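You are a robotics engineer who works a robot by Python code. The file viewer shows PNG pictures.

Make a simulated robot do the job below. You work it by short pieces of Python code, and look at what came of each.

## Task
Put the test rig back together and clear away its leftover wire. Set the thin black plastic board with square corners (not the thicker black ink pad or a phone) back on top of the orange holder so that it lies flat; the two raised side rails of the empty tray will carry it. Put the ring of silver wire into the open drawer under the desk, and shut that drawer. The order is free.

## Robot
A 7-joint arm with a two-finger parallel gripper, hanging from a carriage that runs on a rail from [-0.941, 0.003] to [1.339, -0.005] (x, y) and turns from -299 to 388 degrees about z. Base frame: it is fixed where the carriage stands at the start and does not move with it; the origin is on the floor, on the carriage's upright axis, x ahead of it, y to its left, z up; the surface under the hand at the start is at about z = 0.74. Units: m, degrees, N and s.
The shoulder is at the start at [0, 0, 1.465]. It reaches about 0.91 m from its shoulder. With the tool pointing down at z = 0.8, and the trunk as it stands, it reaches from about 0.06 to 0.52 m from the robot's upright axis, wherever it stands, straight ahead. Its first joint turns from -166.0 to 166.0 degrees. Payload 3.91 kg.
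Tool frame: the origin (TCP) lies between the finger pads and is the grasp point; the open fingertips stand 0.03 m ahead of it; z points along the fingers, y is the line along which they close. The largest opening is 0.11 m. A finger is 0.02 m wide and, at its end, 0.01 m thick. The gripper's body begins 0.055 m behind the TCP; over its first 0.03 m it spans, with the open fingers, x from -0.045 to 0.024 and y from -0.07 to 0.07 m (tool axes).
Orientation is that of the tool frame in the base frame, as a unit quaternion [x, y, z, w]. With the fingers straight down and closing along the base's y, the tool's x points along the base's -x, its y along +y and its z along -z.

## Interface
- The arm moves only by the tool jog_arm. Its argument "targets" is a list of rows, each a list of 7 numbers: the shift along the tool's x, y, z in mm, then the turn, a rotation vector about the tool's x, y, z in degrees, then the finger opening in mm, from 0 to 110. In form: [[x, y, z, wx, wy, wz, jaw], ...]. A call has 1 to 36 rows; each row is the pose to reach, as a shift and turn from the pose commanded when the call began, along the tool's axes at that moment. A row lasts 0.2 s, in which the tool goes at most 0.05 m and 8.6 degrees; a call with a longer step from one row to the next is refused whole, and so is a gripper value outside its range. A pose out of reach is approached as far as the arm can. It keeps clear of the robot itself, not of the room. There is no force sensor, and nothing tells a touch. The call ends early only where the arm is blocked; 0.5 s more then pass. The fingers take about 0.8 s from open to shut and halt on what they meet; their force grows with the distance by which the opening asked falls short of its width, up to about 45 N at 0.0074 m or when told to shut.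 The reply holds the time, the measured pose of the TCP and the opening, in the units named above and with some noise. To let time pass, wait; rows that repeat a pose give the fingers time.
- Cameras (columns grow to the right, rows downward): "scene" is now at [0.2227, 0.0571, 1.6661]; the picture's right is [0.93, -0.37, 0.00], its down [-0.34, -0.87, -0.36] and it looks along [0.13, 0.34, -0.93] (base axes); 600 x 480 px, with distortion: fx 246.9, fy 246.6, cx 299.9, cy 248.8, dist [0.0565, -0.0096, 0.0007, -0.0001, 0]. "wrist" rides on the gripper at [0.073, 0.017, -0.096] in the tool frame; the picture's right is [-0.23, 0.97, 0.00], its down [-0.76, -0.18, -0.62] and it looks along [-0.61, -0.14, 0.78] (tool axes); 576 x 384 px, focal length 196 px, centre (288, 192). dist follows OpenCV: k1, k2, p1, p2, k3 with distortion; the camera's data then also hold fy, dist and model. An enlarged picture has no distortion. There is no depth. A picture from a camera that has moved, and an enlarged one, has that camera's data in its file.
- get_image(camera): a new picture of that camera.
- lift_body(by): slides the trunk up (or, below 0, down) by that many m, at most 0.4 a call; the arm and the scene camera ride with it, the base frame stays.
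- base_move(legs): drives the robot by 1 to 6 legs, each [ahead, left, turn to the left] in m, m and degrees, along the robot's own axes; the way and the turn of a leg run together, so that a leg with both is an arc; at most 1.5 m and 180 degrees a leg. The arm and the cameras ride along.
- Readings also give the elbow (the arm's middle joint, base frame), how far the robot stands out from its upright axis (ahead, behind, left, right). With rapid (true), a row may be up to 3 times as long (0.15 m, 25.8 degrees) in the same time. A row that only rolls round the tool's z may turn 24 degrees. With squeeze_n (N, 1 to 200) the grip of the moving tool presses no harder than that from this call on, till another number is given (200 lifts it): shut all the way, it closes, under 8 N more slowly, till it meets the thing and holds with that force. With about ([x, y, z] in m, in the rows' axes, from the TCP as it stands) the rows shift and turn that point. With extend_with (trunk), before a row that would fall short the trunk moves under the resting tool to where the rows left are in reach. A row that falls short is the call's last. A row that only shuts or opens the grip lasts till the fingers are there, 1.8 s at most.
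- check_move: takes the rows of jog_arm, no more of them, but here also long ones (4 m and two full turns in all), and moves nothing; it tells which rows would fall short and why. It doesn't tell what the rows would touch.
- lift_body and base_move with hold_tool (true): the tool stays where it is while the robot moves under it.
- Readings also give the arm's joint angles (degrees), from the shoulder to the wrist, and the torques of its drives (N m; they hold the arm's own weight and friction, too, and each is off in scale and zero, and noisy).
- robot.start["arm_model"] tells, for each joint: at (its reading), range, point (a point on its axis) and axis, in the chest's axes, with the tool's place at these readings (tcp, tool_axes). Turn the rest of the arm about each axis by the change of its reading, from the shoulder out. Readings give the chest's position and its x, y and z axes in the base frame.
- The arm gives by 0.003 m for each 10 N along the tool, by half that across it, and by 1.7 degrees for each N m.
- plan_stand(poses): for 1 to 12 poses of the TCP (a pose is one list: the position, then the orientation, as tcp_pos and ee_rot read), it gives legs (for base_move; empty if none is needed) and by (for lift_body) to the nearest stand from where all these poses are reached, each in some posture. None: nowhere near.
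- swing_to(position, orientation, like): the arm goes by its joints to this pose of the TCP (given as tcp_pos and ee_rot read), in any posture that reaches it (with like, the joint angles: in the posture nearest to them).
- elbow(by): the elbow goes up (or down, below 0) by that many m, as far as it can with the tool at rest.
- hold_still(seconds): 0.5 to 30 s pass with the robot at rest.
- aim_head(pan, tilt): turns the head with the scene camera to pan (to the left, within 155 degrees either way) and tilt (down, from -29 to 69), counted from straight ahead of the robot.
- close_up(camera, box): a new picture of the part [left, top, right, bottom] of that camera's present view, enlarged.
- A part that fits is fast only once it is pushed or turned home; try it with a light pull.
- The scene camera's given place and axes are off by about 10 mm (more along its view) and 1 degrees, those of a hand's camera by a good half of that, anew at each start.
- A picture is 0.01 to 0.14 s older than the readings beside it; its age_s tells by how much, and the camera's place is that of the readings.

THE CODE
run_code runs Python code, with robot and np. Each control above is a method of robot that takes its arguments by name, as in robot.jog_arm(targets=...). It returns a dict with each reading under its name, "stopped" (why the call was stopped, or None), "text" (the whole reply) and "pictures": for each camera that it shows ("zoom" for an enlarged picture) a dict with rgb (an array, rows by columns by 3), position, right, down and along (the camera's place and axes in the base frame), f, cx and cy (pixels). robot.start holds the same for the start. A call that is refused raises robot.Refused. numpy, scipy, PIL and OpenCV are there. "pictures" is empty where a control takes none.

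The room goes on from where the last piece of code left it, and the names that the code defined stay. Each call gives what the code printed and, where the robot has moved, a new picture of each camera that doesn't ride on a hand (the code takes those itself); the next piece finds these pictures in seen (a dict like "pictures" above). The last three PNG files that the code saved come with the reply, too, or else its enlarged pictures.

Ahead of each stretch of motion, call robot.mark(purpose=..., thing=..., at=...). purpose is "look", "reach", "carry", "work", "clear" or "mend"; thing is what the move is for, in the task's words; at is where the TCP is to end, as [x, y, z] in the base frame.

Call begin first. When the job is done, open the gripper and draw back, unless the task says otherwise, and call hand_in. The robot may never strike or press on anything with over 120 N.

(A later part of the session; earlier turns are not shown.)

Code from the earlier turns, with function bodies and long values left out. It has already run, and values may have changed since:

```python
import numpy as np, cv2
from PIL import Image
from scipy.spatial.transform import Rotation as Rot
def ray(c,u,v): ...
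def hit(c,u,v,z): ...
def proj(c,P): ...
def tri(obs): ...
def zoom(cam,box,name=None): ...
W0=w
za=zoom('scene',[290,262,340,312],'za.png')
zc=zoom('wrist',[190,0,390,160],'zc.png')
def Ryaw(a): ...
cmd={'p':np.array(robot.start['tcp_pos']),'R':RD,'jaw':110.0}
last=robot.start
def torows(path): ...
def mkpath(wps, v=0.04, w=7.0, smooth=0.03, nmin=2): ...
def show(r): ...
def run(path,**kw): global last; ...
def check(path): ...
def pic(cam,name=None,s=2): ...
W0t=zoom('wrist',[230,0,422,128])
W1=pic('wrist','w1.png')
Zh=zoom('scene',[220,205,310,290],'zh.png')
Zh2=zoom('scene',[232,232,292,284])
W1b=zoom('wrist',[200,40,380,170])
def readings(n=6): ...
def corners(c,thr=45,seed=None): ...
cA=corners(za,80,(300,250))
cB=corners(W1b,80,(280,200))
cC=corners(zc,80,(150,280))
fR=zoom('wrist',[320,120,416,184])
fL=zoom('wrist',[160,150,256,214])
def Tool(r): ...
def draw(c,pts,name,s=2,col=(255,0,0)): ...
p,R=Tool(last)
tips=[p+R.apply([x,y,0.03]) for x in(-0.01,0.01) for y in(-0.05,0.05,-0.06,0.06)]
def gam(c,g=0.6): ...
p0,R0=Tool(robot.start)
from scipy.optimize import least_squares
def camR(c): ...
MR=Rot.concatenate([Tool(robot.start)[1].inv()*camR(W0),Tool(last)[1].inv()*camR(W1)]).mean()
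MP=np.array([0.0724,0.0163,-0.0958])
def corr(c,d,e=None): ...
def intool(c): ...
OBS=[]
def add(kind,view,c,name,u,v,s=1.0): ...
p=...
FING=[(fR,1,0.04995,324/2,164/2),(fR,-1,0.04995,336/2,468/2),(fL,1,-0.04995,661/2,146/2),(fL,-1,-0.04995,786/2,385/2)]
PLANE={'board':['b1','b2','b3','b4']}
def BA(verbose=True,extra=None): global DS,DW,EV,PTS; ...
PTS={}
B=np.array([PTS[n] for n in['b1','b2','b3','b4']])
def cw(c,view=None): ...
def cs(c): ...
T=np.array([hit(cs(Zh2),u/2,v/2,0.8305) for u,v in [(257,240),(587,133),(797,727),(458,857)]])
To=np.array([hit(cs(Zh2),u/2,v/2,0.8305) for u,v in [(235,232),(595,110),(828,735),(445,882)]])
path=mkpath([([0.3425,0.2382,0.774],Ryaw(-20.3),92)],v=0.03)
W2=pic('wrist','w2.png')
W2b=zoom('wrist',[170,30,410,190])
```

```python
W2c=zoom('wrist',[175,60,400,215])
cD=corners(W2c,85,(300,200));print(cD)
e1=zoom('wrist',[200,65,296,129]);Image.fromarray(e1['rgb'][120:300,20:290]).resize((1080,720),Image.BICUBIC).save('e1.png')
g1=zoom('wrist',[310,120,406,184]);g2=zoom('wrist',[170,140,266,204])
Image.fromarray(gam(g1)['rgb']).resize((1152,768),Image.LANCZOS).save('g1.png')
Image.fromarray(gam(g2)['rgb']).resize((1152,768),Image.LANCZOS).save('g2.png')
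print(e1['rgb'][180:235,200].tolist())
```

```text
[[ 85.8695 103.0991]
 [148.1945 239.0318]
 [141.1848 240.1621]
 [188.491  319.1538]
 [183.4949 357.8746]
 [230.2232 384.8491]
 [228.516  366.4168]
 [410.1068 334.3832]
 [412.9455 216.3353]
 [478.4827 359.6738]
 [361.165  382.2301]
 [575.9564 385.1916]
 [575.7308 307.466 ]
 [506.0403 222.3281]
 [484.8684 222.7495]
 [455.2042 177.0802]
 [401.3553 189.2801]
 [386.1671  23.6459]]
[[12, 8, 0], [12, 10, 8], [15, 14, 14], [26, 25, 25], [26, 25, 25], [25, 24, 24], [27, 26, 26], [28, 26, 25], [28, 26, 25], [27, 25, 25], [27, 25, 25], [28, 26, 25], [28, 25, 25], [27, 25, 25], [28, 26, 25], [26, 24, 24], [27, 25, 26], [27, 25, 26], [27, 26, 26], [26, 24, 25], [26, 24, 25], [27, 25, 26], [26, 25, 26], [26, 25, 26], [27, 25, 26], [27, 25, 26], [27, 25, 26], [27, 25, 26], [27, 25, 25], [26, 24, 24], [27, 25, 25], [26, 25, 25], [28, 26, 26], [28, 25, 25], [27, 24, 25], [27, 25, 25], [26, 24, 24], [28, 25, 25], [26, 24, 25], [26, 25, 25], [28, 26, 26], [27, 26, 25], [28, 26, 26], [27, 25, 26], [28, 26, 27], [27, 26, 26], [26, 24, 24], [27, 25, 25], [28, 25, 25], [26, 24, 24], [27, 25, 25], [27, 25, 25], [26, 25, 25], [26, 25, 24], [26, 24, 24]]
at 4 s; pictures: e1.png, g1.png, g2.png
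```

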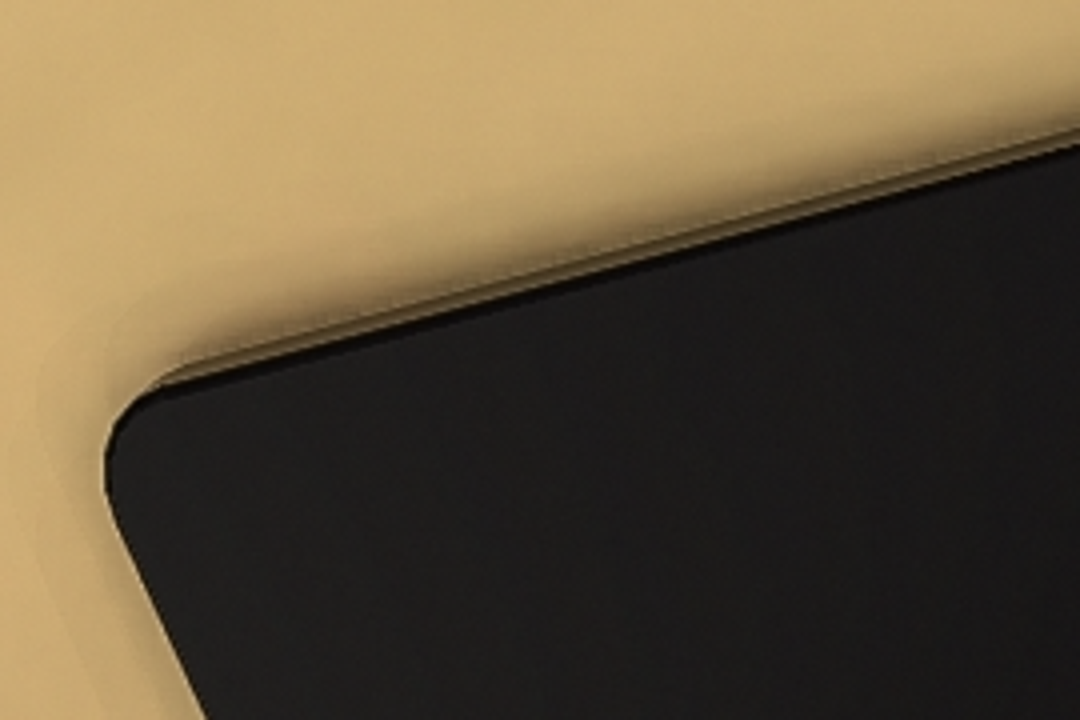

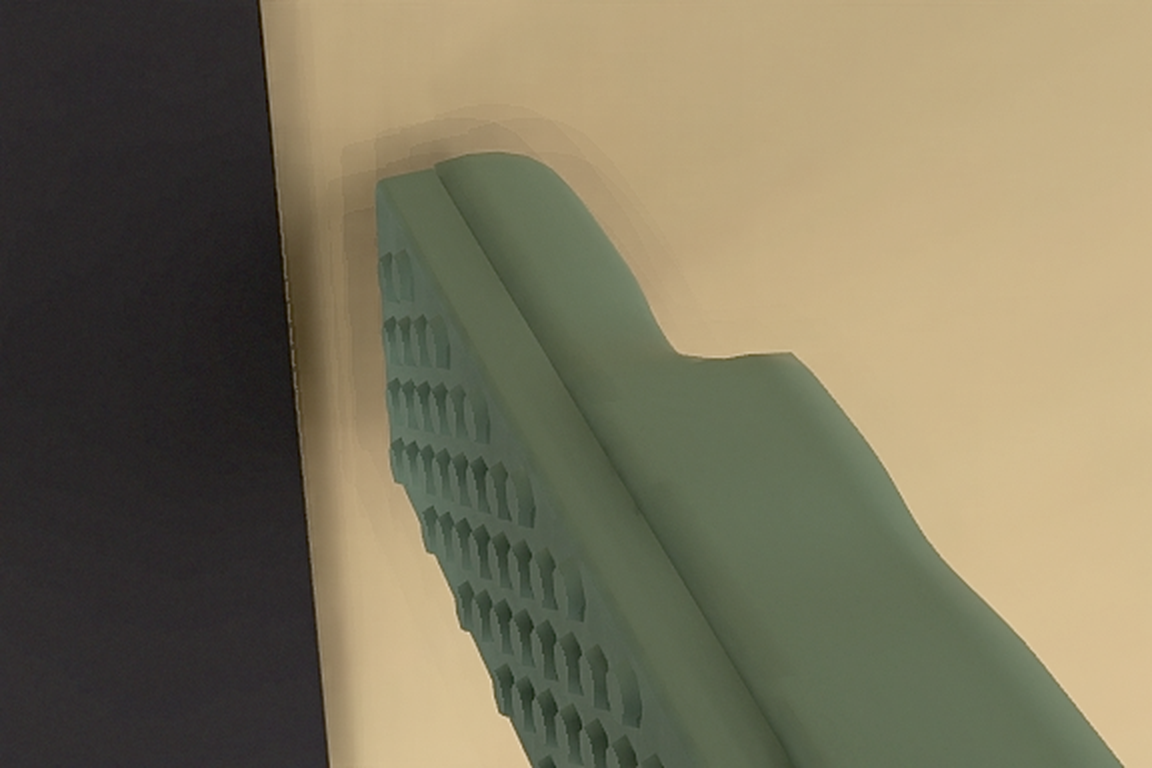

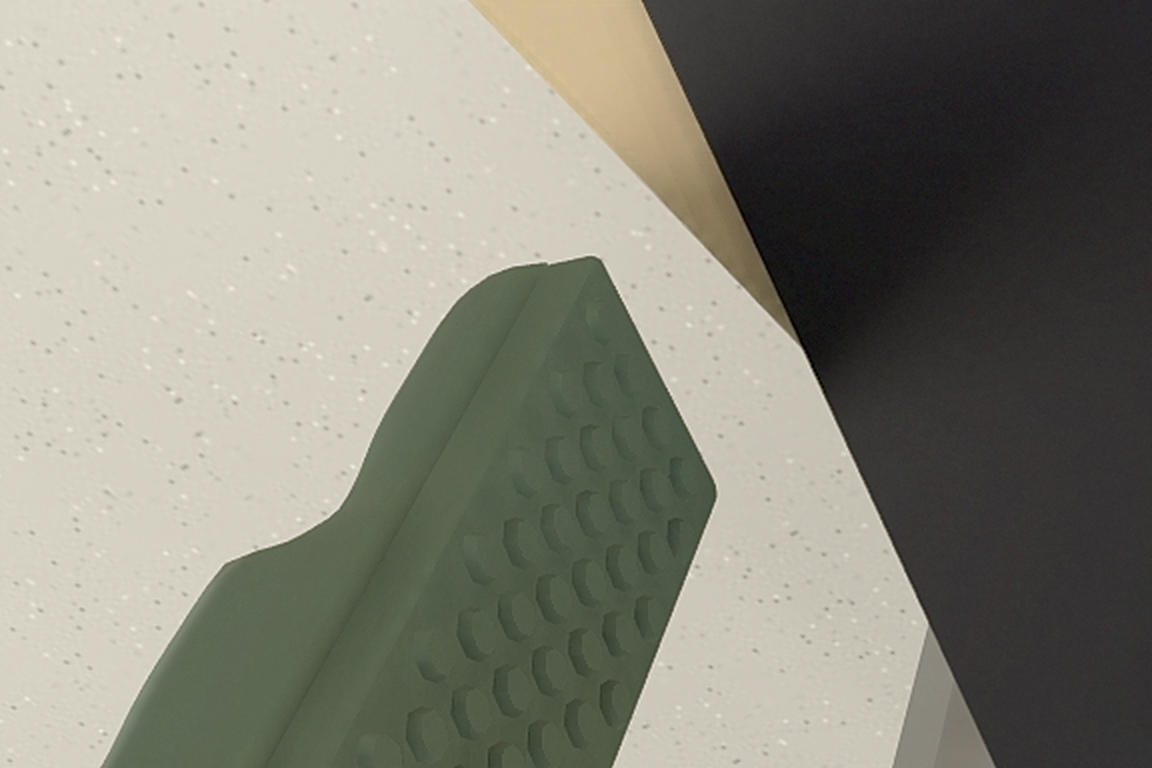

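```python
from scipy.ndimage import map_coordinates
def edgefit(c,a,b,t0=0.12,t1=0.88,hw=6,sign=1):
    g=c['rgb'].astype(float).mean(2);a=np.array(a,float);b=np.array(b,float)
    d=(b-a)/np.linalg.norm(b-a);n=np.array([-d[1],d[0]])*sign;q=[]
    ss=np.arange(-hw,hw+.01,0.25)
    for t in np.linspace(t0,t1,60):
        p=a+(b-a)*t;pp=p+ss[:,None]*n
        v=map_coordinates(g,[pp[:,1]-.5,pp[:,0]-.5],order=1);gr=np.abs(np.gradient(v));k=gr.argmax()
        lo,hi=max(k-4,0),min(k+5,len(ss));q.append(p+n*np.average(ss[lo:hi],weights=gr[lo:hi]))
    q=np.array(q)
    for it in range(3):
        mu=q.mean(0);u=np.linalg.svd(q-mu)[2][0];nn=np.array([-u[1],u[0]]);e=(q-mu)@nn;q=q[np.abs(e)<max(2*e.std(),0.2)]
    return nn,nn@mu
def inter(l1,l2): return np.linalg.solve(np.array([l1[0],l2[0]]),[l1[1],l2[1]])
g=[proj(cw(W2c),PTS[n]) for n in['b1','b2','b3','b4']];print(g)
L=[edgefit(W2c,g[i],g[(i+1)%4],0.1,0.6 if i==1 else 0.9,hw=7) for i in range(4)]
cD=[inter(L[i-1],L[i]) for i in range(4)];print(cD)
for n,p_ in zip(['b1','b2','b3','b4'],cD): add('w','W2',W2c,n,*p_,0.7)
FING+= [(g1,1,0.046,376/2,180/2),(g1,-1,0.046,391/2,482/2),(g2,1,-0.046,598/2,254/2),(g2,-1,-0.046,719/2,493/2)]
s=BA()
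B=np.array([PTS[n] for n in['b1','b2','b3','b4']]);print(B.mean(0),[np.linalg.norm(B[i]-B[i-1]) for i in range(4)],np.degrees(np.arctan2(*(B[1]-B[0]+B[2]-B[3])[1::-1])))
print(e1['rgb'][172:196,170].mean(1).round())
c=cw(e1,'W2')
top=hit(c,170.5,120+268/4,B[0,2]);nrm=B[1]-B[0];nrm[2]=0;nrm/=np.linalg.norm(nrm)
o_,d_=ray(c,170.5,120+247/4);bot=o_+d_*((top-o_)@nrm)/(d_@nrm);print(top,bot)
# board in the tool frame
ct=corr(intool(W2c),DW)
for zt in (0.034,0.035,0.036,0.037,0.038):
    P=np.array([hit(ct,*p_,zt) for p_ in cD]);print(zt,P.mean(0),[round(np.linalg.norm(P[i]-P[i-1]),4) for i in range(4)])
```

```text
[array([384.1779,  27.1101]), array([412.9455, 335.6297]), array([207.1969, 371.5551]), array([ 83.9128, 106.1923])]
[array([386.113 ,  23.6165]), array([414.184 , 333.6916]), array([208.6377, 369.9003]), array([ 85.5819, 103.0771])]
cost 7.197494348043715 DW [ 0.0057  0.0042 -0.0046] [ 0.1408  0.1039 -0.2686] DS [-0.0015 -0.0052 -0.0009] [ 0.4876 -0.4857  0.5798] fg [-0.0001  0.0003]
b1 [0.3093 0.2935 0.7392] [0.0007 0.0006 0.0017]
b2 [0.4028 0.2588 0.7392] [0.001  0.0007 0.0017]
b3 [0.3754 0.1839 0.7392] [0.0009 0.001  0.0017]
b4 [0.2815 0.2183 0.7392] [0.0006 0.0008 0.0017]
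sty [0.2601 0.4516 0.7387] [0.0011 0.002  0.007 ]
tray_nr [0.2186 0.3317 0.8306] [0.0008 0.0008 0.0031]
[0.3423 0.2386 0.7392] [np.float64(0.0801759992431415), np.float64(0.09977822613274827), np.float64(0.07973467751633559), np.float64(0.1000059109813755)] -20.217741715123143
[132. 125. 124. 120. 115. 110. 105. 100.  94.  93.  99.  66.  49.  61.
  75.  42.   9.  12.  13.  26.  28.  28.  28.  26.]
[0.2873 0.2331 0.7392] [0.287  0.2323 0.7357]
0.034 [0.0016 0.0017 0.034 ] [np.float64(0.0786), np.float64(0.0982), np.float64(0.0784), np.float64(0.0985)]
0.035 [0.0011 0.0016 0.035 ] [np.float64(0.0792), np.float64(0.0989), np.float64(0.0789), np.float64(0.0993)]
0.036 [0.0006 0.0014 0.036 ] [np.float64(0.0798), np.float64(0.0996), np.float64(0.0795), np.float64(0.1)]
0.037 [0.0001 0.0013 0.037 ] [np.float64(0.0804), np.float64(0.1003), np.float64(0.0801), np.float64(0.1007)]
0.038 [-0.0004  0.0011  0.038 ] [np.float64(0.081), np.float64(0.1011), np.float64(0.0807), np.float64(0.1014)]
at 4 s; pictures: none, as the robot has not moved
```

```python
p1=cmd['p']+cmd['R'].apply([0.0003,0.0013,0.0087])
path=mkpath([(p1,cmd['R'],92)],v=0.006)
r=run(path)
W3c=zoom('wrist',[175,60,400,215])
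def boardtool(c,guess_z,cen=(0,0)):
    ct=corr(intool(c),DW)
    g=[proj(ct,[cen[0]+x,cen[1]+y,guess_z]) for x,y in[(0.05,0.04),(-0.05,0.04),(-0.05,-0.04),(0.05,-0.04)]]
    L=[edgefit(c,g[i],g[(i+1)%4],0.07,0.3 if i in(0,) else (0.6 if i==1 else 0.93),hw=8) for i in range(4)]
    cc=[inter(L[i-1],L[i]) for i in range(4)]
    def f(x):
        R=Rot.from_rotvec(x[3:]);return np.ravel([proj(ct,x[:3]+R.apply([a,b,0]))-q for (a,b),q in zip([(0.05,0.04),(-0.05,0.04),(-0.05,-0.04),(0.05,-0.04)],cc)])
    s=least_squares(f,[*cen,guess_z,0,0,0]);print('board top centre in tool',s.x[:3],'rot',np.degrees(s.x[3:]),'res',np.round(s.fun,1))
    return s.x
x=boardtool(W3c,0.0277)
print(W3c['position'])
Image.fromarray(gam(W3c)['rgb']).resize((1152,768),Image.LANCZOS).save('w3.png')
if 0.026<x[2]<0.0288:
    r=run([(cmd['p'],cmd['R'],0)],squeeze_n=15)
    W4c=zoom('wrist',[175,60,400,215]);x=boardtool(W4c,0.0277)
    Image.fromarray(gam(W4c)['rgb']).resize((1152,768),Image.LANCZOS).save('w4.png')
```

```text
t 4.6 tcp [0.3422, 0.2396, 0.7705] cmd [0.3427 0.2395 0.7653] rot err [ 0.17  0.32 -0.21] grip 0.0919 stopped None
  q [-41.5, 11.1, 8.9, 59.9, -1.6, -70.9, 53.7] tau [-0.62, 9.5, 0.35, 4.0, 0.17, 0.8, 0.03] elbow [0.0792, 0.0647, 1.1225] chest [-0.0008, 0.0007, 1.464] base [0.0001, -0.0008, 0.0]
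board top centre in tool [-0.0007  0.0009  0.0304] rot [ 0.3563 -0.1249 -0.2197] res [-0.  -0.   0.2 -0.1 -0.3 -0.1  0.1  0.1]
[0.2784 0.2775 0.8657]
at 5 s; pictures: scene, w3.png
```

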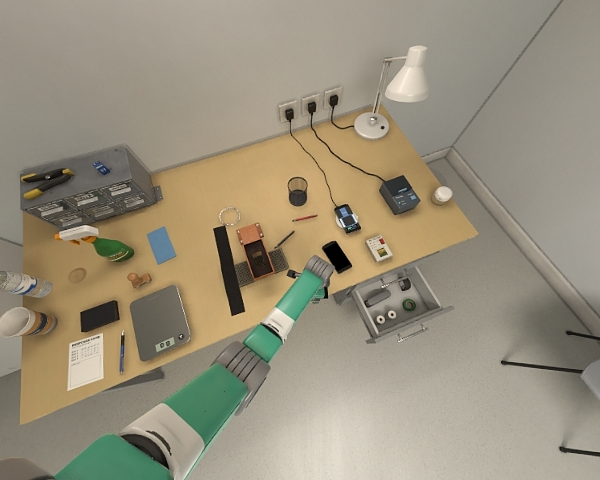

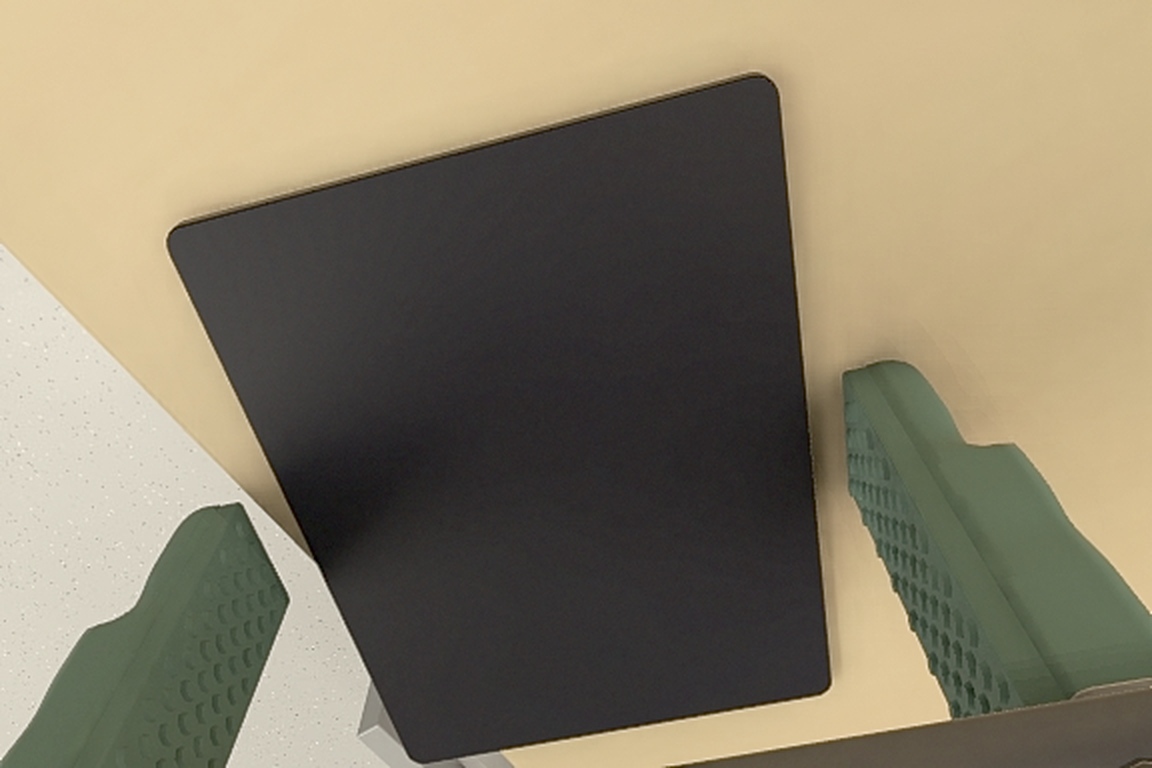

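```python
def edgeplane(c,view,xs,hw=6):
    cc=cw(c,view);a,b=[proj(cc,[x,0.1975,0.737]) for x in xs]
    nn,k=edgefit(c,a,b,0.02,0.98,hw)
    q=[p_-nn*(nn@p_-k) for p_ in(a,b)]
    o,d1=ray(cc,*q[0]);_,d2=ray(cc,*q[1]);n=np.cross(d1,d2);n/=np.linalg.norm(n)
    return n,n@o
E={}
E['W1']=edgeplane(W1b,'W1',(0.27,0.32));E['W2']=edgeplane(W2c,'W2',(0.28,0.32));E['W0']=edgeplane(zc,'W0',(0.22,0.31))
for zz in(0.732,0.736,0.74,0.744):
    print(zz,{k:round((d-n[0]*0.3-n[2]*zz)/n[1],4) for k,(n,d) in E.items()})
g3=zoom('wrist',[310,120,406,184]);e3=zoom('wrist',[200,65,296,129])
Image.fromarray(gam(g3)['rgb']).resize((1152,768),Image.LANCZOS).save('g1.png')
Image.fromarray(gam(e3)['rgb'][120:300,0:270]).resize((1080,720),Image.BICUBIC).save('e1.png')
sz=zoom('scene',[280,255,340,305]);Image.fromarray(sz['rgb']).resize((1200,958),Image.LANCZOS).save('sz.png')
```

```text
0.732 {'W1': np.float64(0.1963), 'W2': np.float64(0.1956), 'W0': np.float64(0.1958)}
0.736 {'W1': np.float64(0.1977), 'W2': np.float64(0.1979), 'W0': np.float64(0.1976)}
0.74 {'W1': np.float64(0.199), 'W2': np.float64(0.2003), 'W0': np.float64(0.1993)}
0.744 {'W1': np.float64(0.2004), 'W2': np.float64(0.2027), 'W0': np.float64(0.2011)}
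at 5 s; pictures: g1.png, e1.png, sz.png
```

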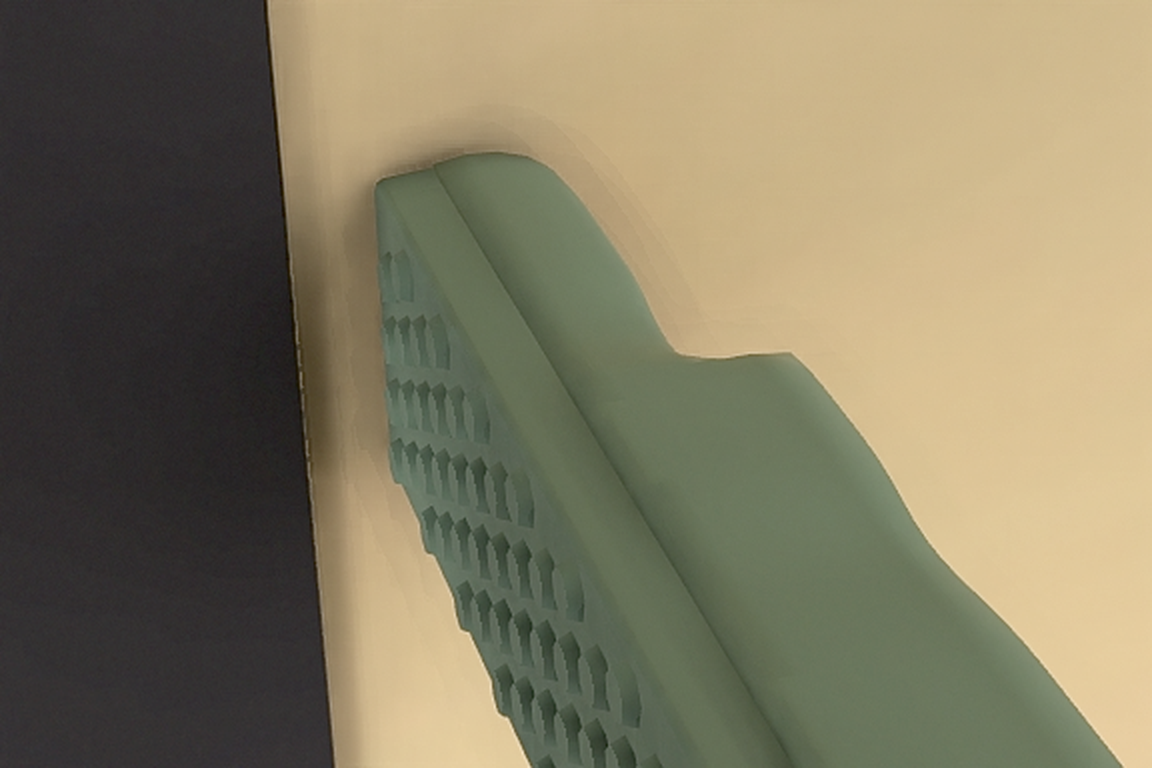

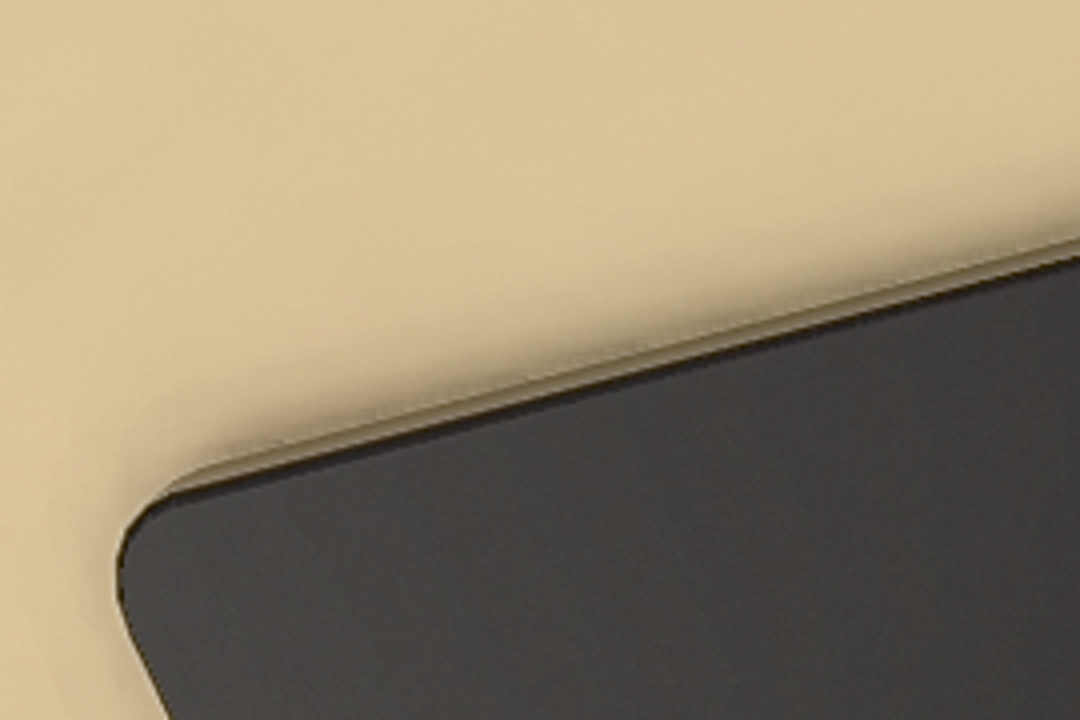

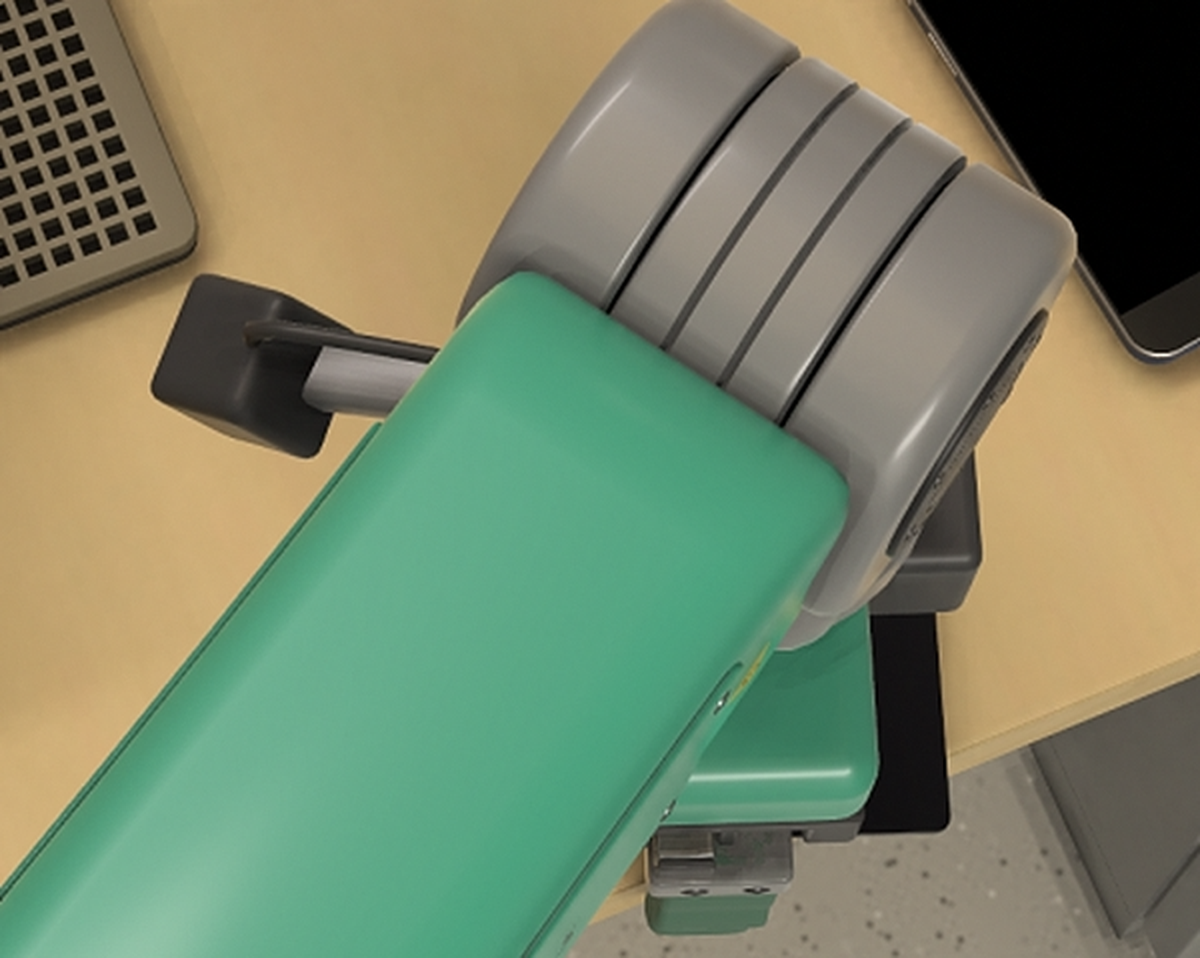

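```python
p1=cmd['p']+np.array([0,0,0.0037])
r=run([(p1,cmd['R'],92),(p1,cmd['R'],92)])
W3d=zoom('wrist',[175,60,400,215]);x=boardtool(W3d,0.031);print(W3d['position'])
if 0.0303<x[2]<0.0318 and r['joint torques'][3]>6:
    r=run([(cmd['p'],cmd['R'],0)],squeeze_n=15)
    W4c=zoom('wrist',[175,60,400,215]);x=boardtool(W4c,0.031)
    Image.fromarray(gam(W4c)['rgb']).resize((1152,768),Image.LANCZOS).save('w4.png')
```

```text
t 5.0 tcp [0.3423, 0.2396, 0.7705] cmd [0.3427 0.2395 0.769 ] rot err [ 0.15  0.21 -0.21] grip 0.092 stopped None
  q [-41.5, 11.0, 8.9, 60.1, -1.5, -71.1, 53.8] tau [-0.18, 11.85, 0.09, 6.98, 0.0, -0.1, 0.12] elbow [0.0802, 0.0649, 1.1227] chest [-0.0007, 0.0007, 1.4634] base [0.0002, -0.0008, 0.0]
board top centre in tool [-0.0006  0.0009  0.0304] rot [ 0.3191 -0.0938 -0.244 ] res [-0.  -0.   0.3 -0.1 -0.4 -0.1  0.1  0.2]
[0.2785 0.2774 0.8658]
t 6.4 tcp [0.3423, 0.2396, 0.7706] cmd [0.3427 0.2395 0.769 ] rot err [-0.07  0.25 -0.09] grip 0.079 stopped None
  q [-41.5, 11.1, 8.9, 59.9, -1.7, -71.1, 53.8] tau [-0.35, 11.97, 0.02, 6.65, 0.04, -0.01, 0.11] elbow [0.0802, 0.0649, 1.1227] chest [-0.0007, 0.0007, 1.4636] base [0.0002, -0.0008, 0.0]
board top centre in tool [-0.0003 -0.0003  0.0305] rot [ 0.1752 -0.0272 -0.1596] res [-0.   0.   0.4 -0.1 -0.4 -0.1  0.1  0.1]
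at 6 s; pictures: scene, w4.png
```

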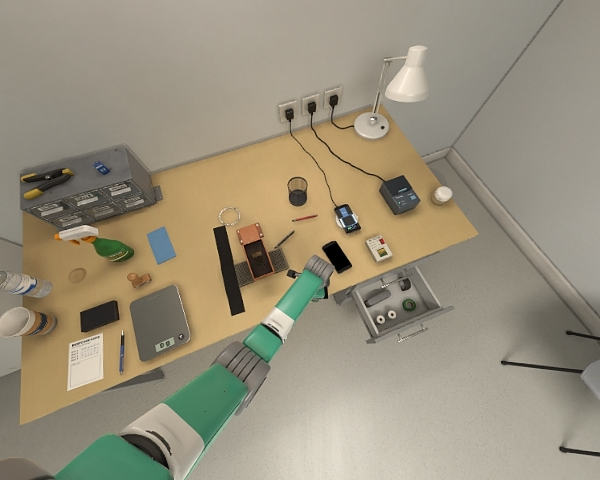

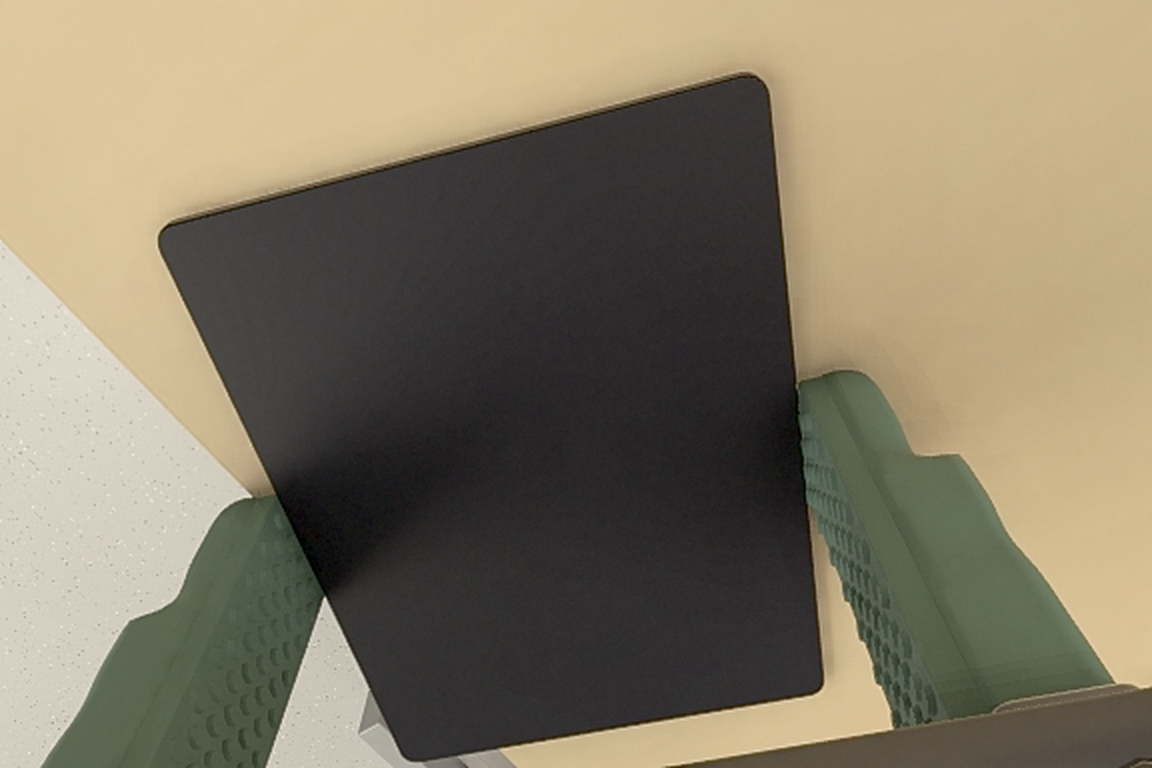

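```python
robot.mark(purpose='carry',thing='thin black plastic board',at=[0.186,0.399,0.866])
path=mkpath([([0.3427,0.2395,0.81],Ryaw(-20.3),0),([0.315,0.268,0.895],Ryaw(-15),0),([0.1863,0.399,0.897],Ryaw(-1.1),0)],v=0.03,smooth=0.03)
for p_,R_,j in path: print(p_)
check(path)
r=run(path)
W5=pic('wrist','w5.png')
W5c=zoom('wrist',[130,0,490,240]);Image.fromarray(gam(W5c,0.8)['rgb']).resize((1152,768),Image.LANCZOS).save('w5c.png')
x=boardtool(zoom('wrist',[175,60,400,215]),0.0305);print(W5['position'])
```

```text
[0.3427 0.2395 0.7761]
[0.3419 0.2404 0.797 ]
[0.3372 0.2451 0.8246]
[0.3293 0.2533 0.8512]
[0.3201 0.2628 0.8762]
[0.3064 0.2768 0.8913]
[0.2877 0.2958 0.8954]
[0.2673 0.3166 0.8957]
[0.2469 0.3373 0.8961]
[0.2265 0.3581 0.8964]
[0.2061 0.3788 0.8967]
[0.1913 0.394  0.8969]
[0.1863 0.399  0.897 ]
every row is in reach
t 9.5 tcp [0.185, 0.399, 0.8992] cmd [0.1863 0.399  0.897 ] rot err [ 0.23 -0.    0.07] grip 0.079 stopped None
  q [-58.5, 9.0, -7.5, 84.6, 1.3, -93.4, 67.0] tau [0.38, 12.09, 0.81, 8.34, 0.11, -0.01, 0.08] elbow [0.0431, 0.0799, 1.1192] chest [-0.0008, 0.0006, 1.4636] base [0.0002, -0.0008, 0.0]
board top centre in tool [-0.     -0.0002  0.0304] rot [ 0.2642 -0.2114 -0.3399] res [-0.5  1.4  1.8 -0.9 -0.4  0.2 -0.5 -1.1]
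[0.1133 0.4148 0.9949]
at 9 s; pictures: scene, w5.png, w5c.png
```

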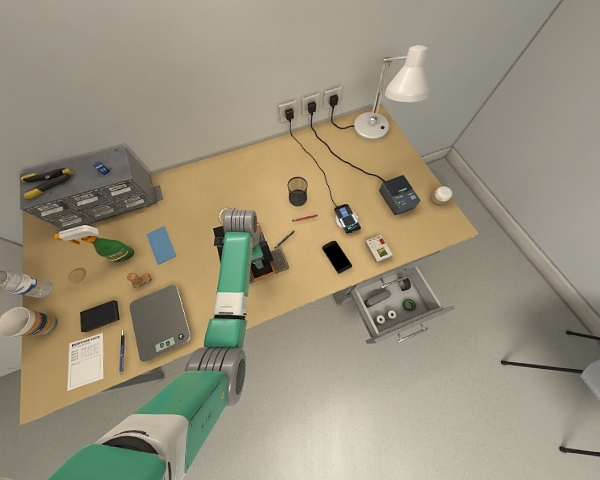

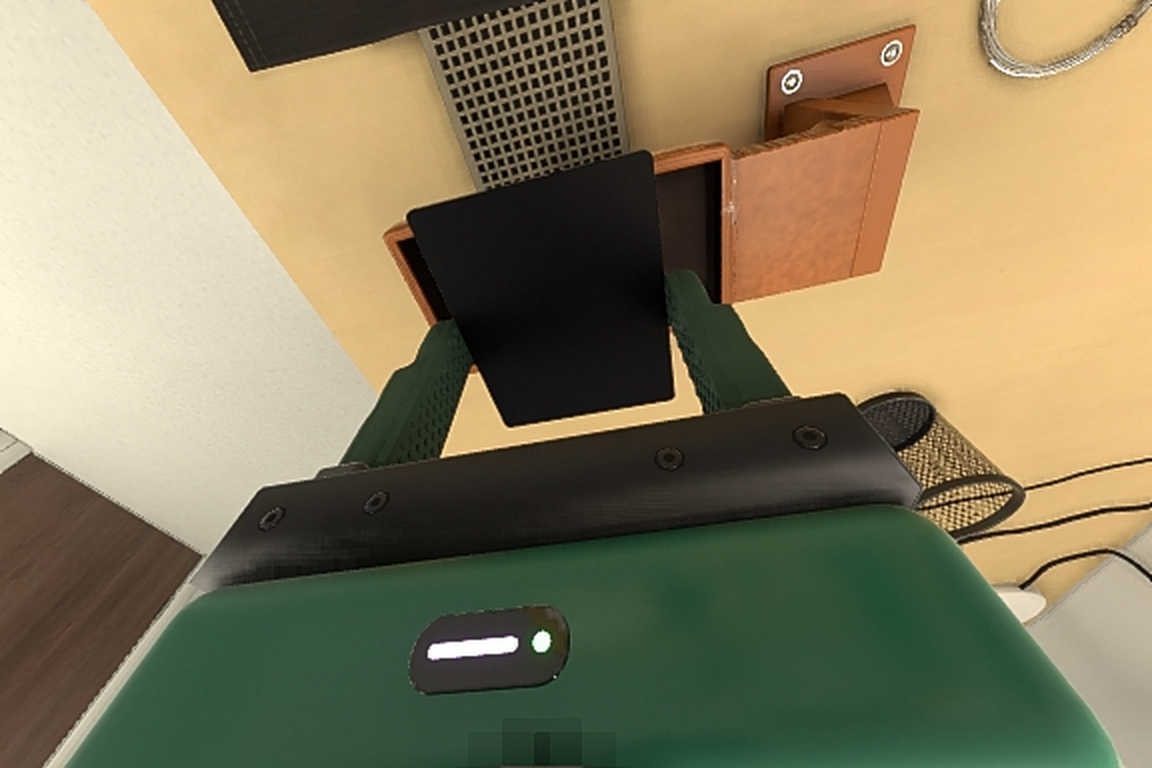

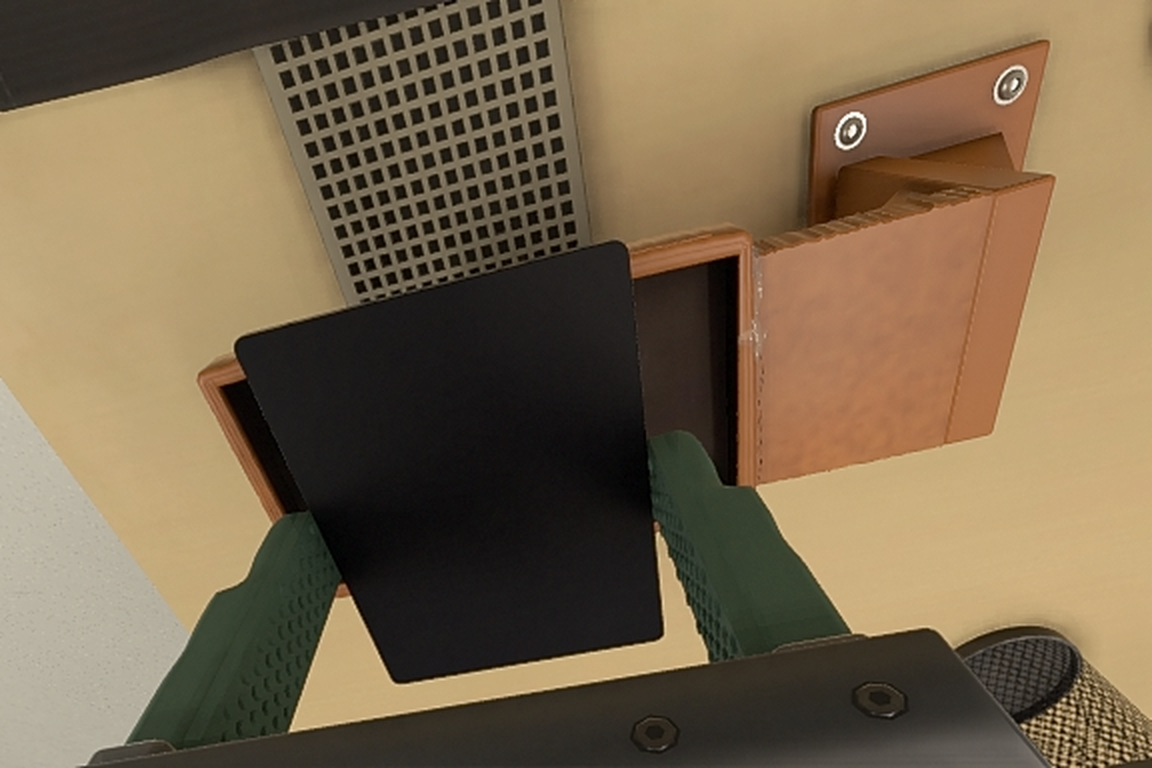

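```python
W5d=zoom('wrist',[180,85,276,149]);W5e=zoom('wrist',[310,50,406,114]);W5r=zoom('wrist',[480,0,576,64])
Image.fromarray(gam(W5d,0.8)['rgb']).resize((1152,768),Image.LANCZOS).save('a.png')
Image.fromarray(gam(W5e,0.8)['rgb']).resize((1152,768),Image.LANCZOS).save('b.png')
Image.fromarray(gam(W5r,0.8)['rgb']).resize((1152,768),Image.LANCZOS).save('c.png')
```

```text
at 9 s; pictures: a.png, b.png, c.png
```

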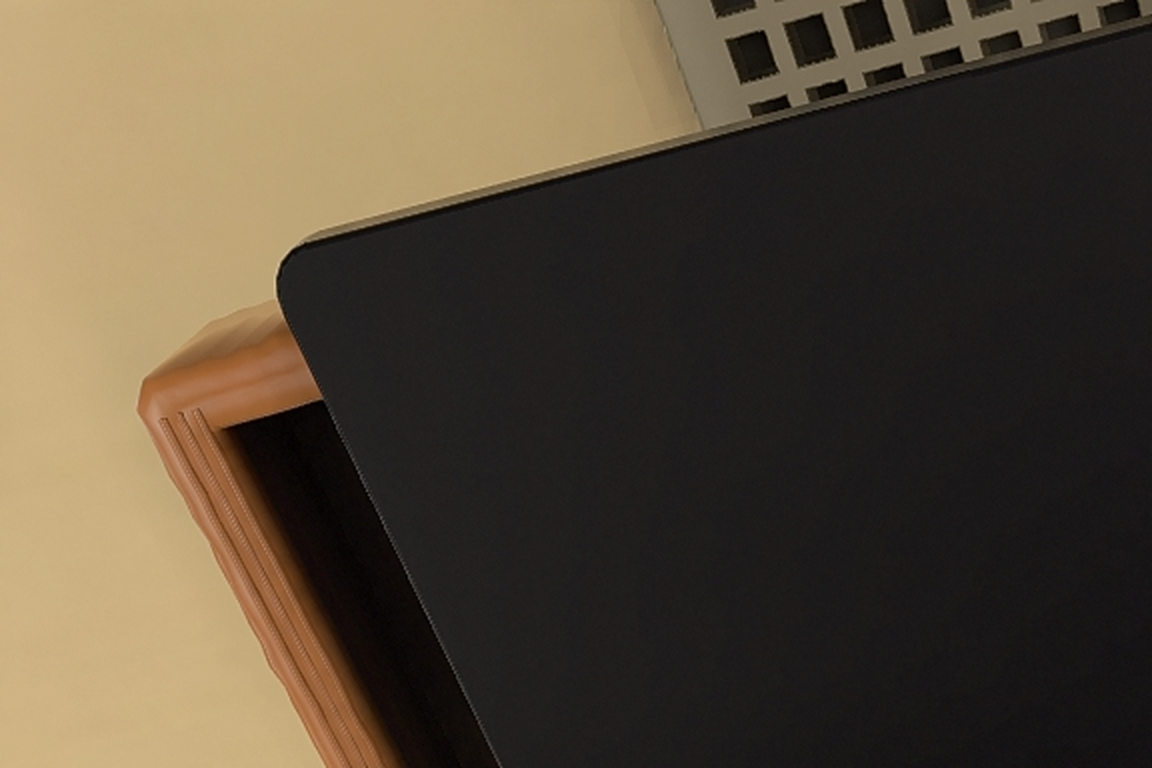

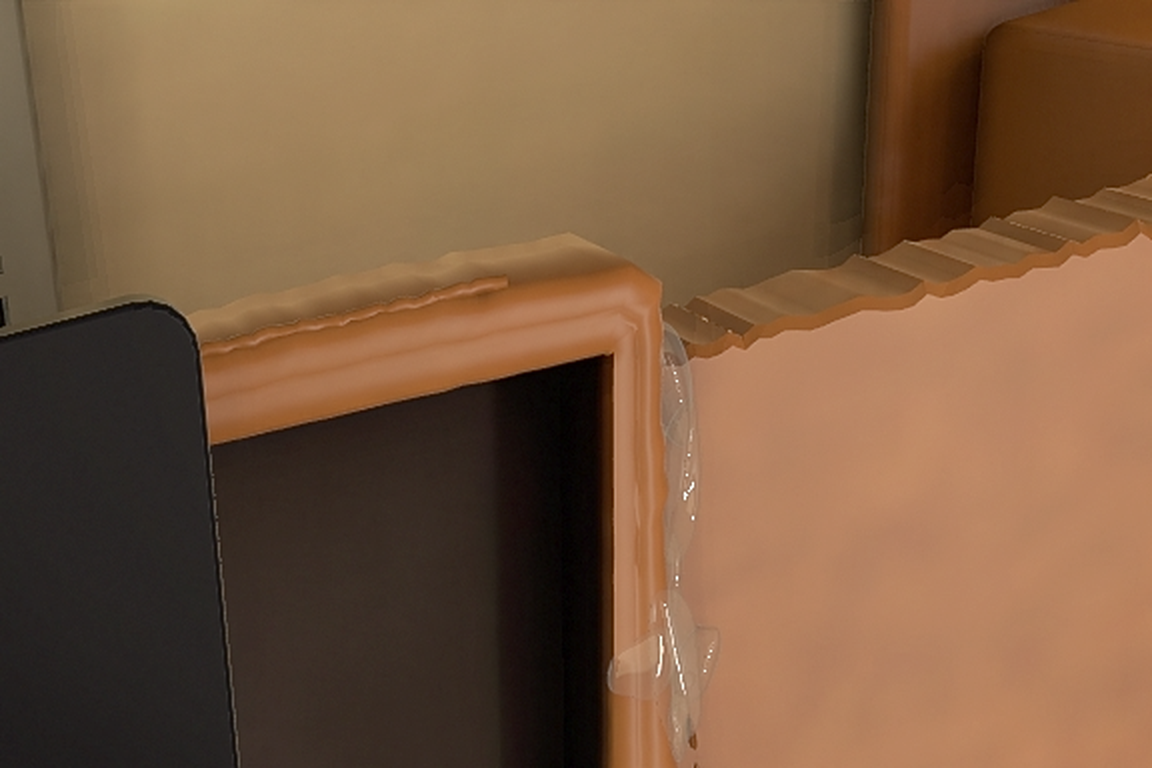

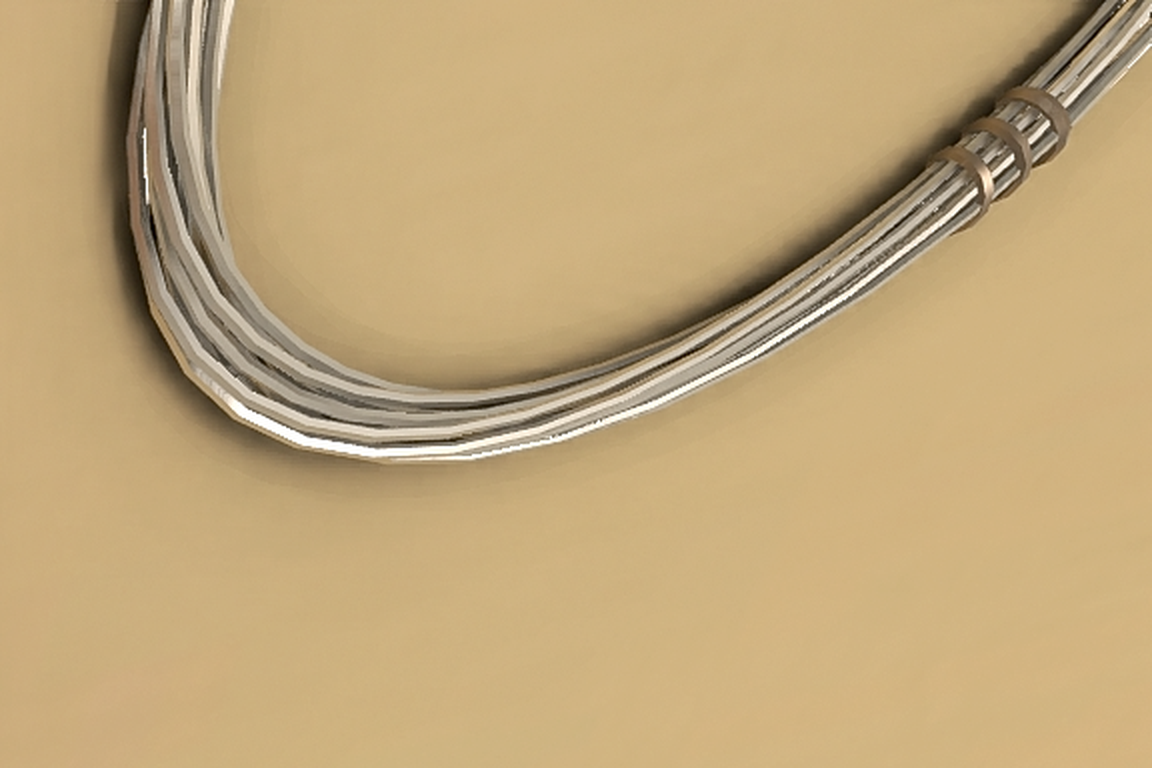

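```python
add('w','W5',W5d,'tray_nl',219/2,430/2,2);add('s','S0',Zh2,'tray_nl',458/2,857/2,1.5)
add('w','W5',W5e,'tray_fl',613/2,353/2,2);add('s','S0',Zh2,'tray_fl',257/2,240/2,1.5)
add('s','S0',Zh2,'tray_fr',587/2,133/2,1.5)
add('w','W5',W5c,'bolt1',851/2,131/2,1.5);add('s','S0',Zh,'bolt1',168.5,205,1.0)
add('w','W5',W5c,'bolt2',1010/2,85/2,1.5);add('s','S0',Zh,'bolt2',149.5,149.5,1.0)
add('w','W5',W5c,'post_l',1056/2,175/2,1.5)
add('s','S0',Zh,'post_l',152,136,3.0)
PLANE['tray']=['tray_nl','tray_fl','tray_fr','tray_nr'];PLANE['bolt']=['bolt1','bolt2']
DW_old=DW.copy()
# the pads' flat faces sit back from the gripping plane
FING=[(c,sx,y+np.sign(y)*0.0012,u,v) for c,sx,y,u,v in FING]
s=BA(extra=lambda P:[(P['b1'][2]-0.7438)/0.0005])
T=np.array([PTS[n] for n in PLANE['tray']]);print('tray',T.mean(0),'rim above board top',T[0,2]-PTS['b1'][2],[np.linalg.norm(T[i]-T[i-1]) for i in range(4)],np.degrees(np.arctan2(*(T[1]-T[0]+T[2]-T[3])[1::-1])))
x=boardtool(zoom('wrist',[175,60,400,215]),0.0265)
print(W5['position']-MP[2]*np.array([0,0,-1]))
```

```text
cost 9.28346108007952 DW [ 0.0056  0.005  -0.0087] [ 0.1184  0.1822 -0.2387] DS [-0.0021 -0.0056 -0.003 ] [ 0.5763 -0.5665  0.5865] fg [ 0.0002 -0.0001]
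b1 [0.3077 0.2947 0.7437] [0.0006 0.0006 0.0005]
b2 [0.401  0.2601 0.7437] [0.0009 0.0007 0.0005]
b3 [0.3737 0.1855 0.7437] [0.0008 0.0008 0.0005]
b4 [0.2801 0.2197 0.7437] [0.0006 0.0007 0.0005]
bolt1 [0.1426 0.5281 0.7508] [0.0011 0.0028 0.0056]
bolt2 [0.1428 0.5757 0.7508] [0.0012 0.0034 0.0056]
post_l [0.1537 0.5424 0.8282] [0.0017 0.0047 0.0068]
sty [0.2585 0.4522 0.7442] [0.001  0.0019 0.0055]
tray_fl [0.151  0.4689 0.8351] [0.0008 0.0009 0.0016]
tray_fr [0.2198 0.4659 0.8351] [0.001  0.0011 0.0016]
tray_nl [0.1492 0.3328 0.8351] [0.0007 0.0008 0.0016]
tray_nr [0.2172 0.3326 0.8351] [0.0006 0.0007 0.0016]
tray [0.1843 0.4001 0.8351] rim above board top 0.09139863332425513 [np.float64(0.06798799446150815), np.float64(0.1361188647686891), np.float64(0.06889711094174862), np.float64(0.1332600727244086)] 89.06143152204952
board top centre in tool [0.0012 0.0002 0.0269] rot [ 0.2057  0.2259 -0.1004] res [-0.2  0.4  1.  -0.4 -0.9 -0.1  0.  -0.1]
[0.1133 0.4148 0.8991]
at 9 s; pictures: 052_zoom.png
```

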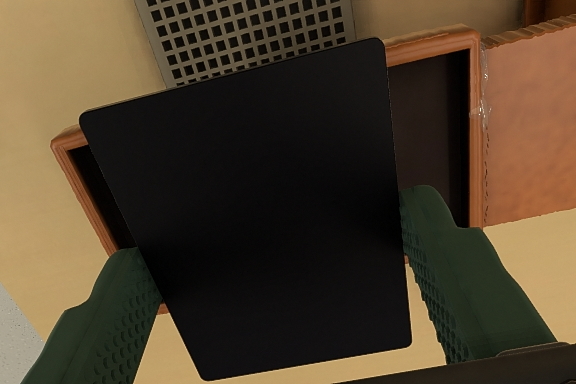

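```python
p1=cmd['p']+np.array([0,0.001,-0.0325])
path=mkpath([(p1,Ryaw(-1.0),0)],v=0.012)
r=run(path)
W6=pic('wrist');print(W6['position'])
W6c=zoom('wrist',[130,20,490,260]);Image.fromarray(gam(W6c,0.8)['rgb']).resize((1152,768),Image.LANCZOS).save('a.png')
x=boardtool(zoom('wrist',[175,60,400,215]),0.0265)
W6d=zoom('wrist',[160,85,256,149]);W6e=zoom('wrist',[310,50,406,114])
draw(gam(cw(W6d),0.8),[PTS['tray_nl']],'b.png',col=(0,255,0));draw(gam(cw(W6e),0.8),[PTS['tray_fl']],'c.png',col=(0,255,0))
```

```text
t 10.7 tcp [0.1863, 0.3995, 0.865] cmd [0.1863 0.4    0.8645] rot err [ 0.23  0.11 -0.03] grip 0.079 stopped None
  q [-58.6, 9.9, -7.7, 78.0, 1.5, -87.7, 67.2] tau [-0.7, 12.59, 0.64, 7.21, 0.15, -0.01, 0.04] elbow [0.0456, 0.0872, 1.1177] chest [-0.0007, 0.0007, 1.4636] base [0.0002, -0.0008, 0.0]
[0.1125 0.4173 0.9613]
board top centre in tool [0.0012 0.0002 0.0269] rot [ 0.094   0.0897 -0.1805] res [ 0.  -0.1 -0.   0.  -0.2 -0.1  0.1  0.2]
at 11 s; pictures: scene, a.png, b.png, c.png
```

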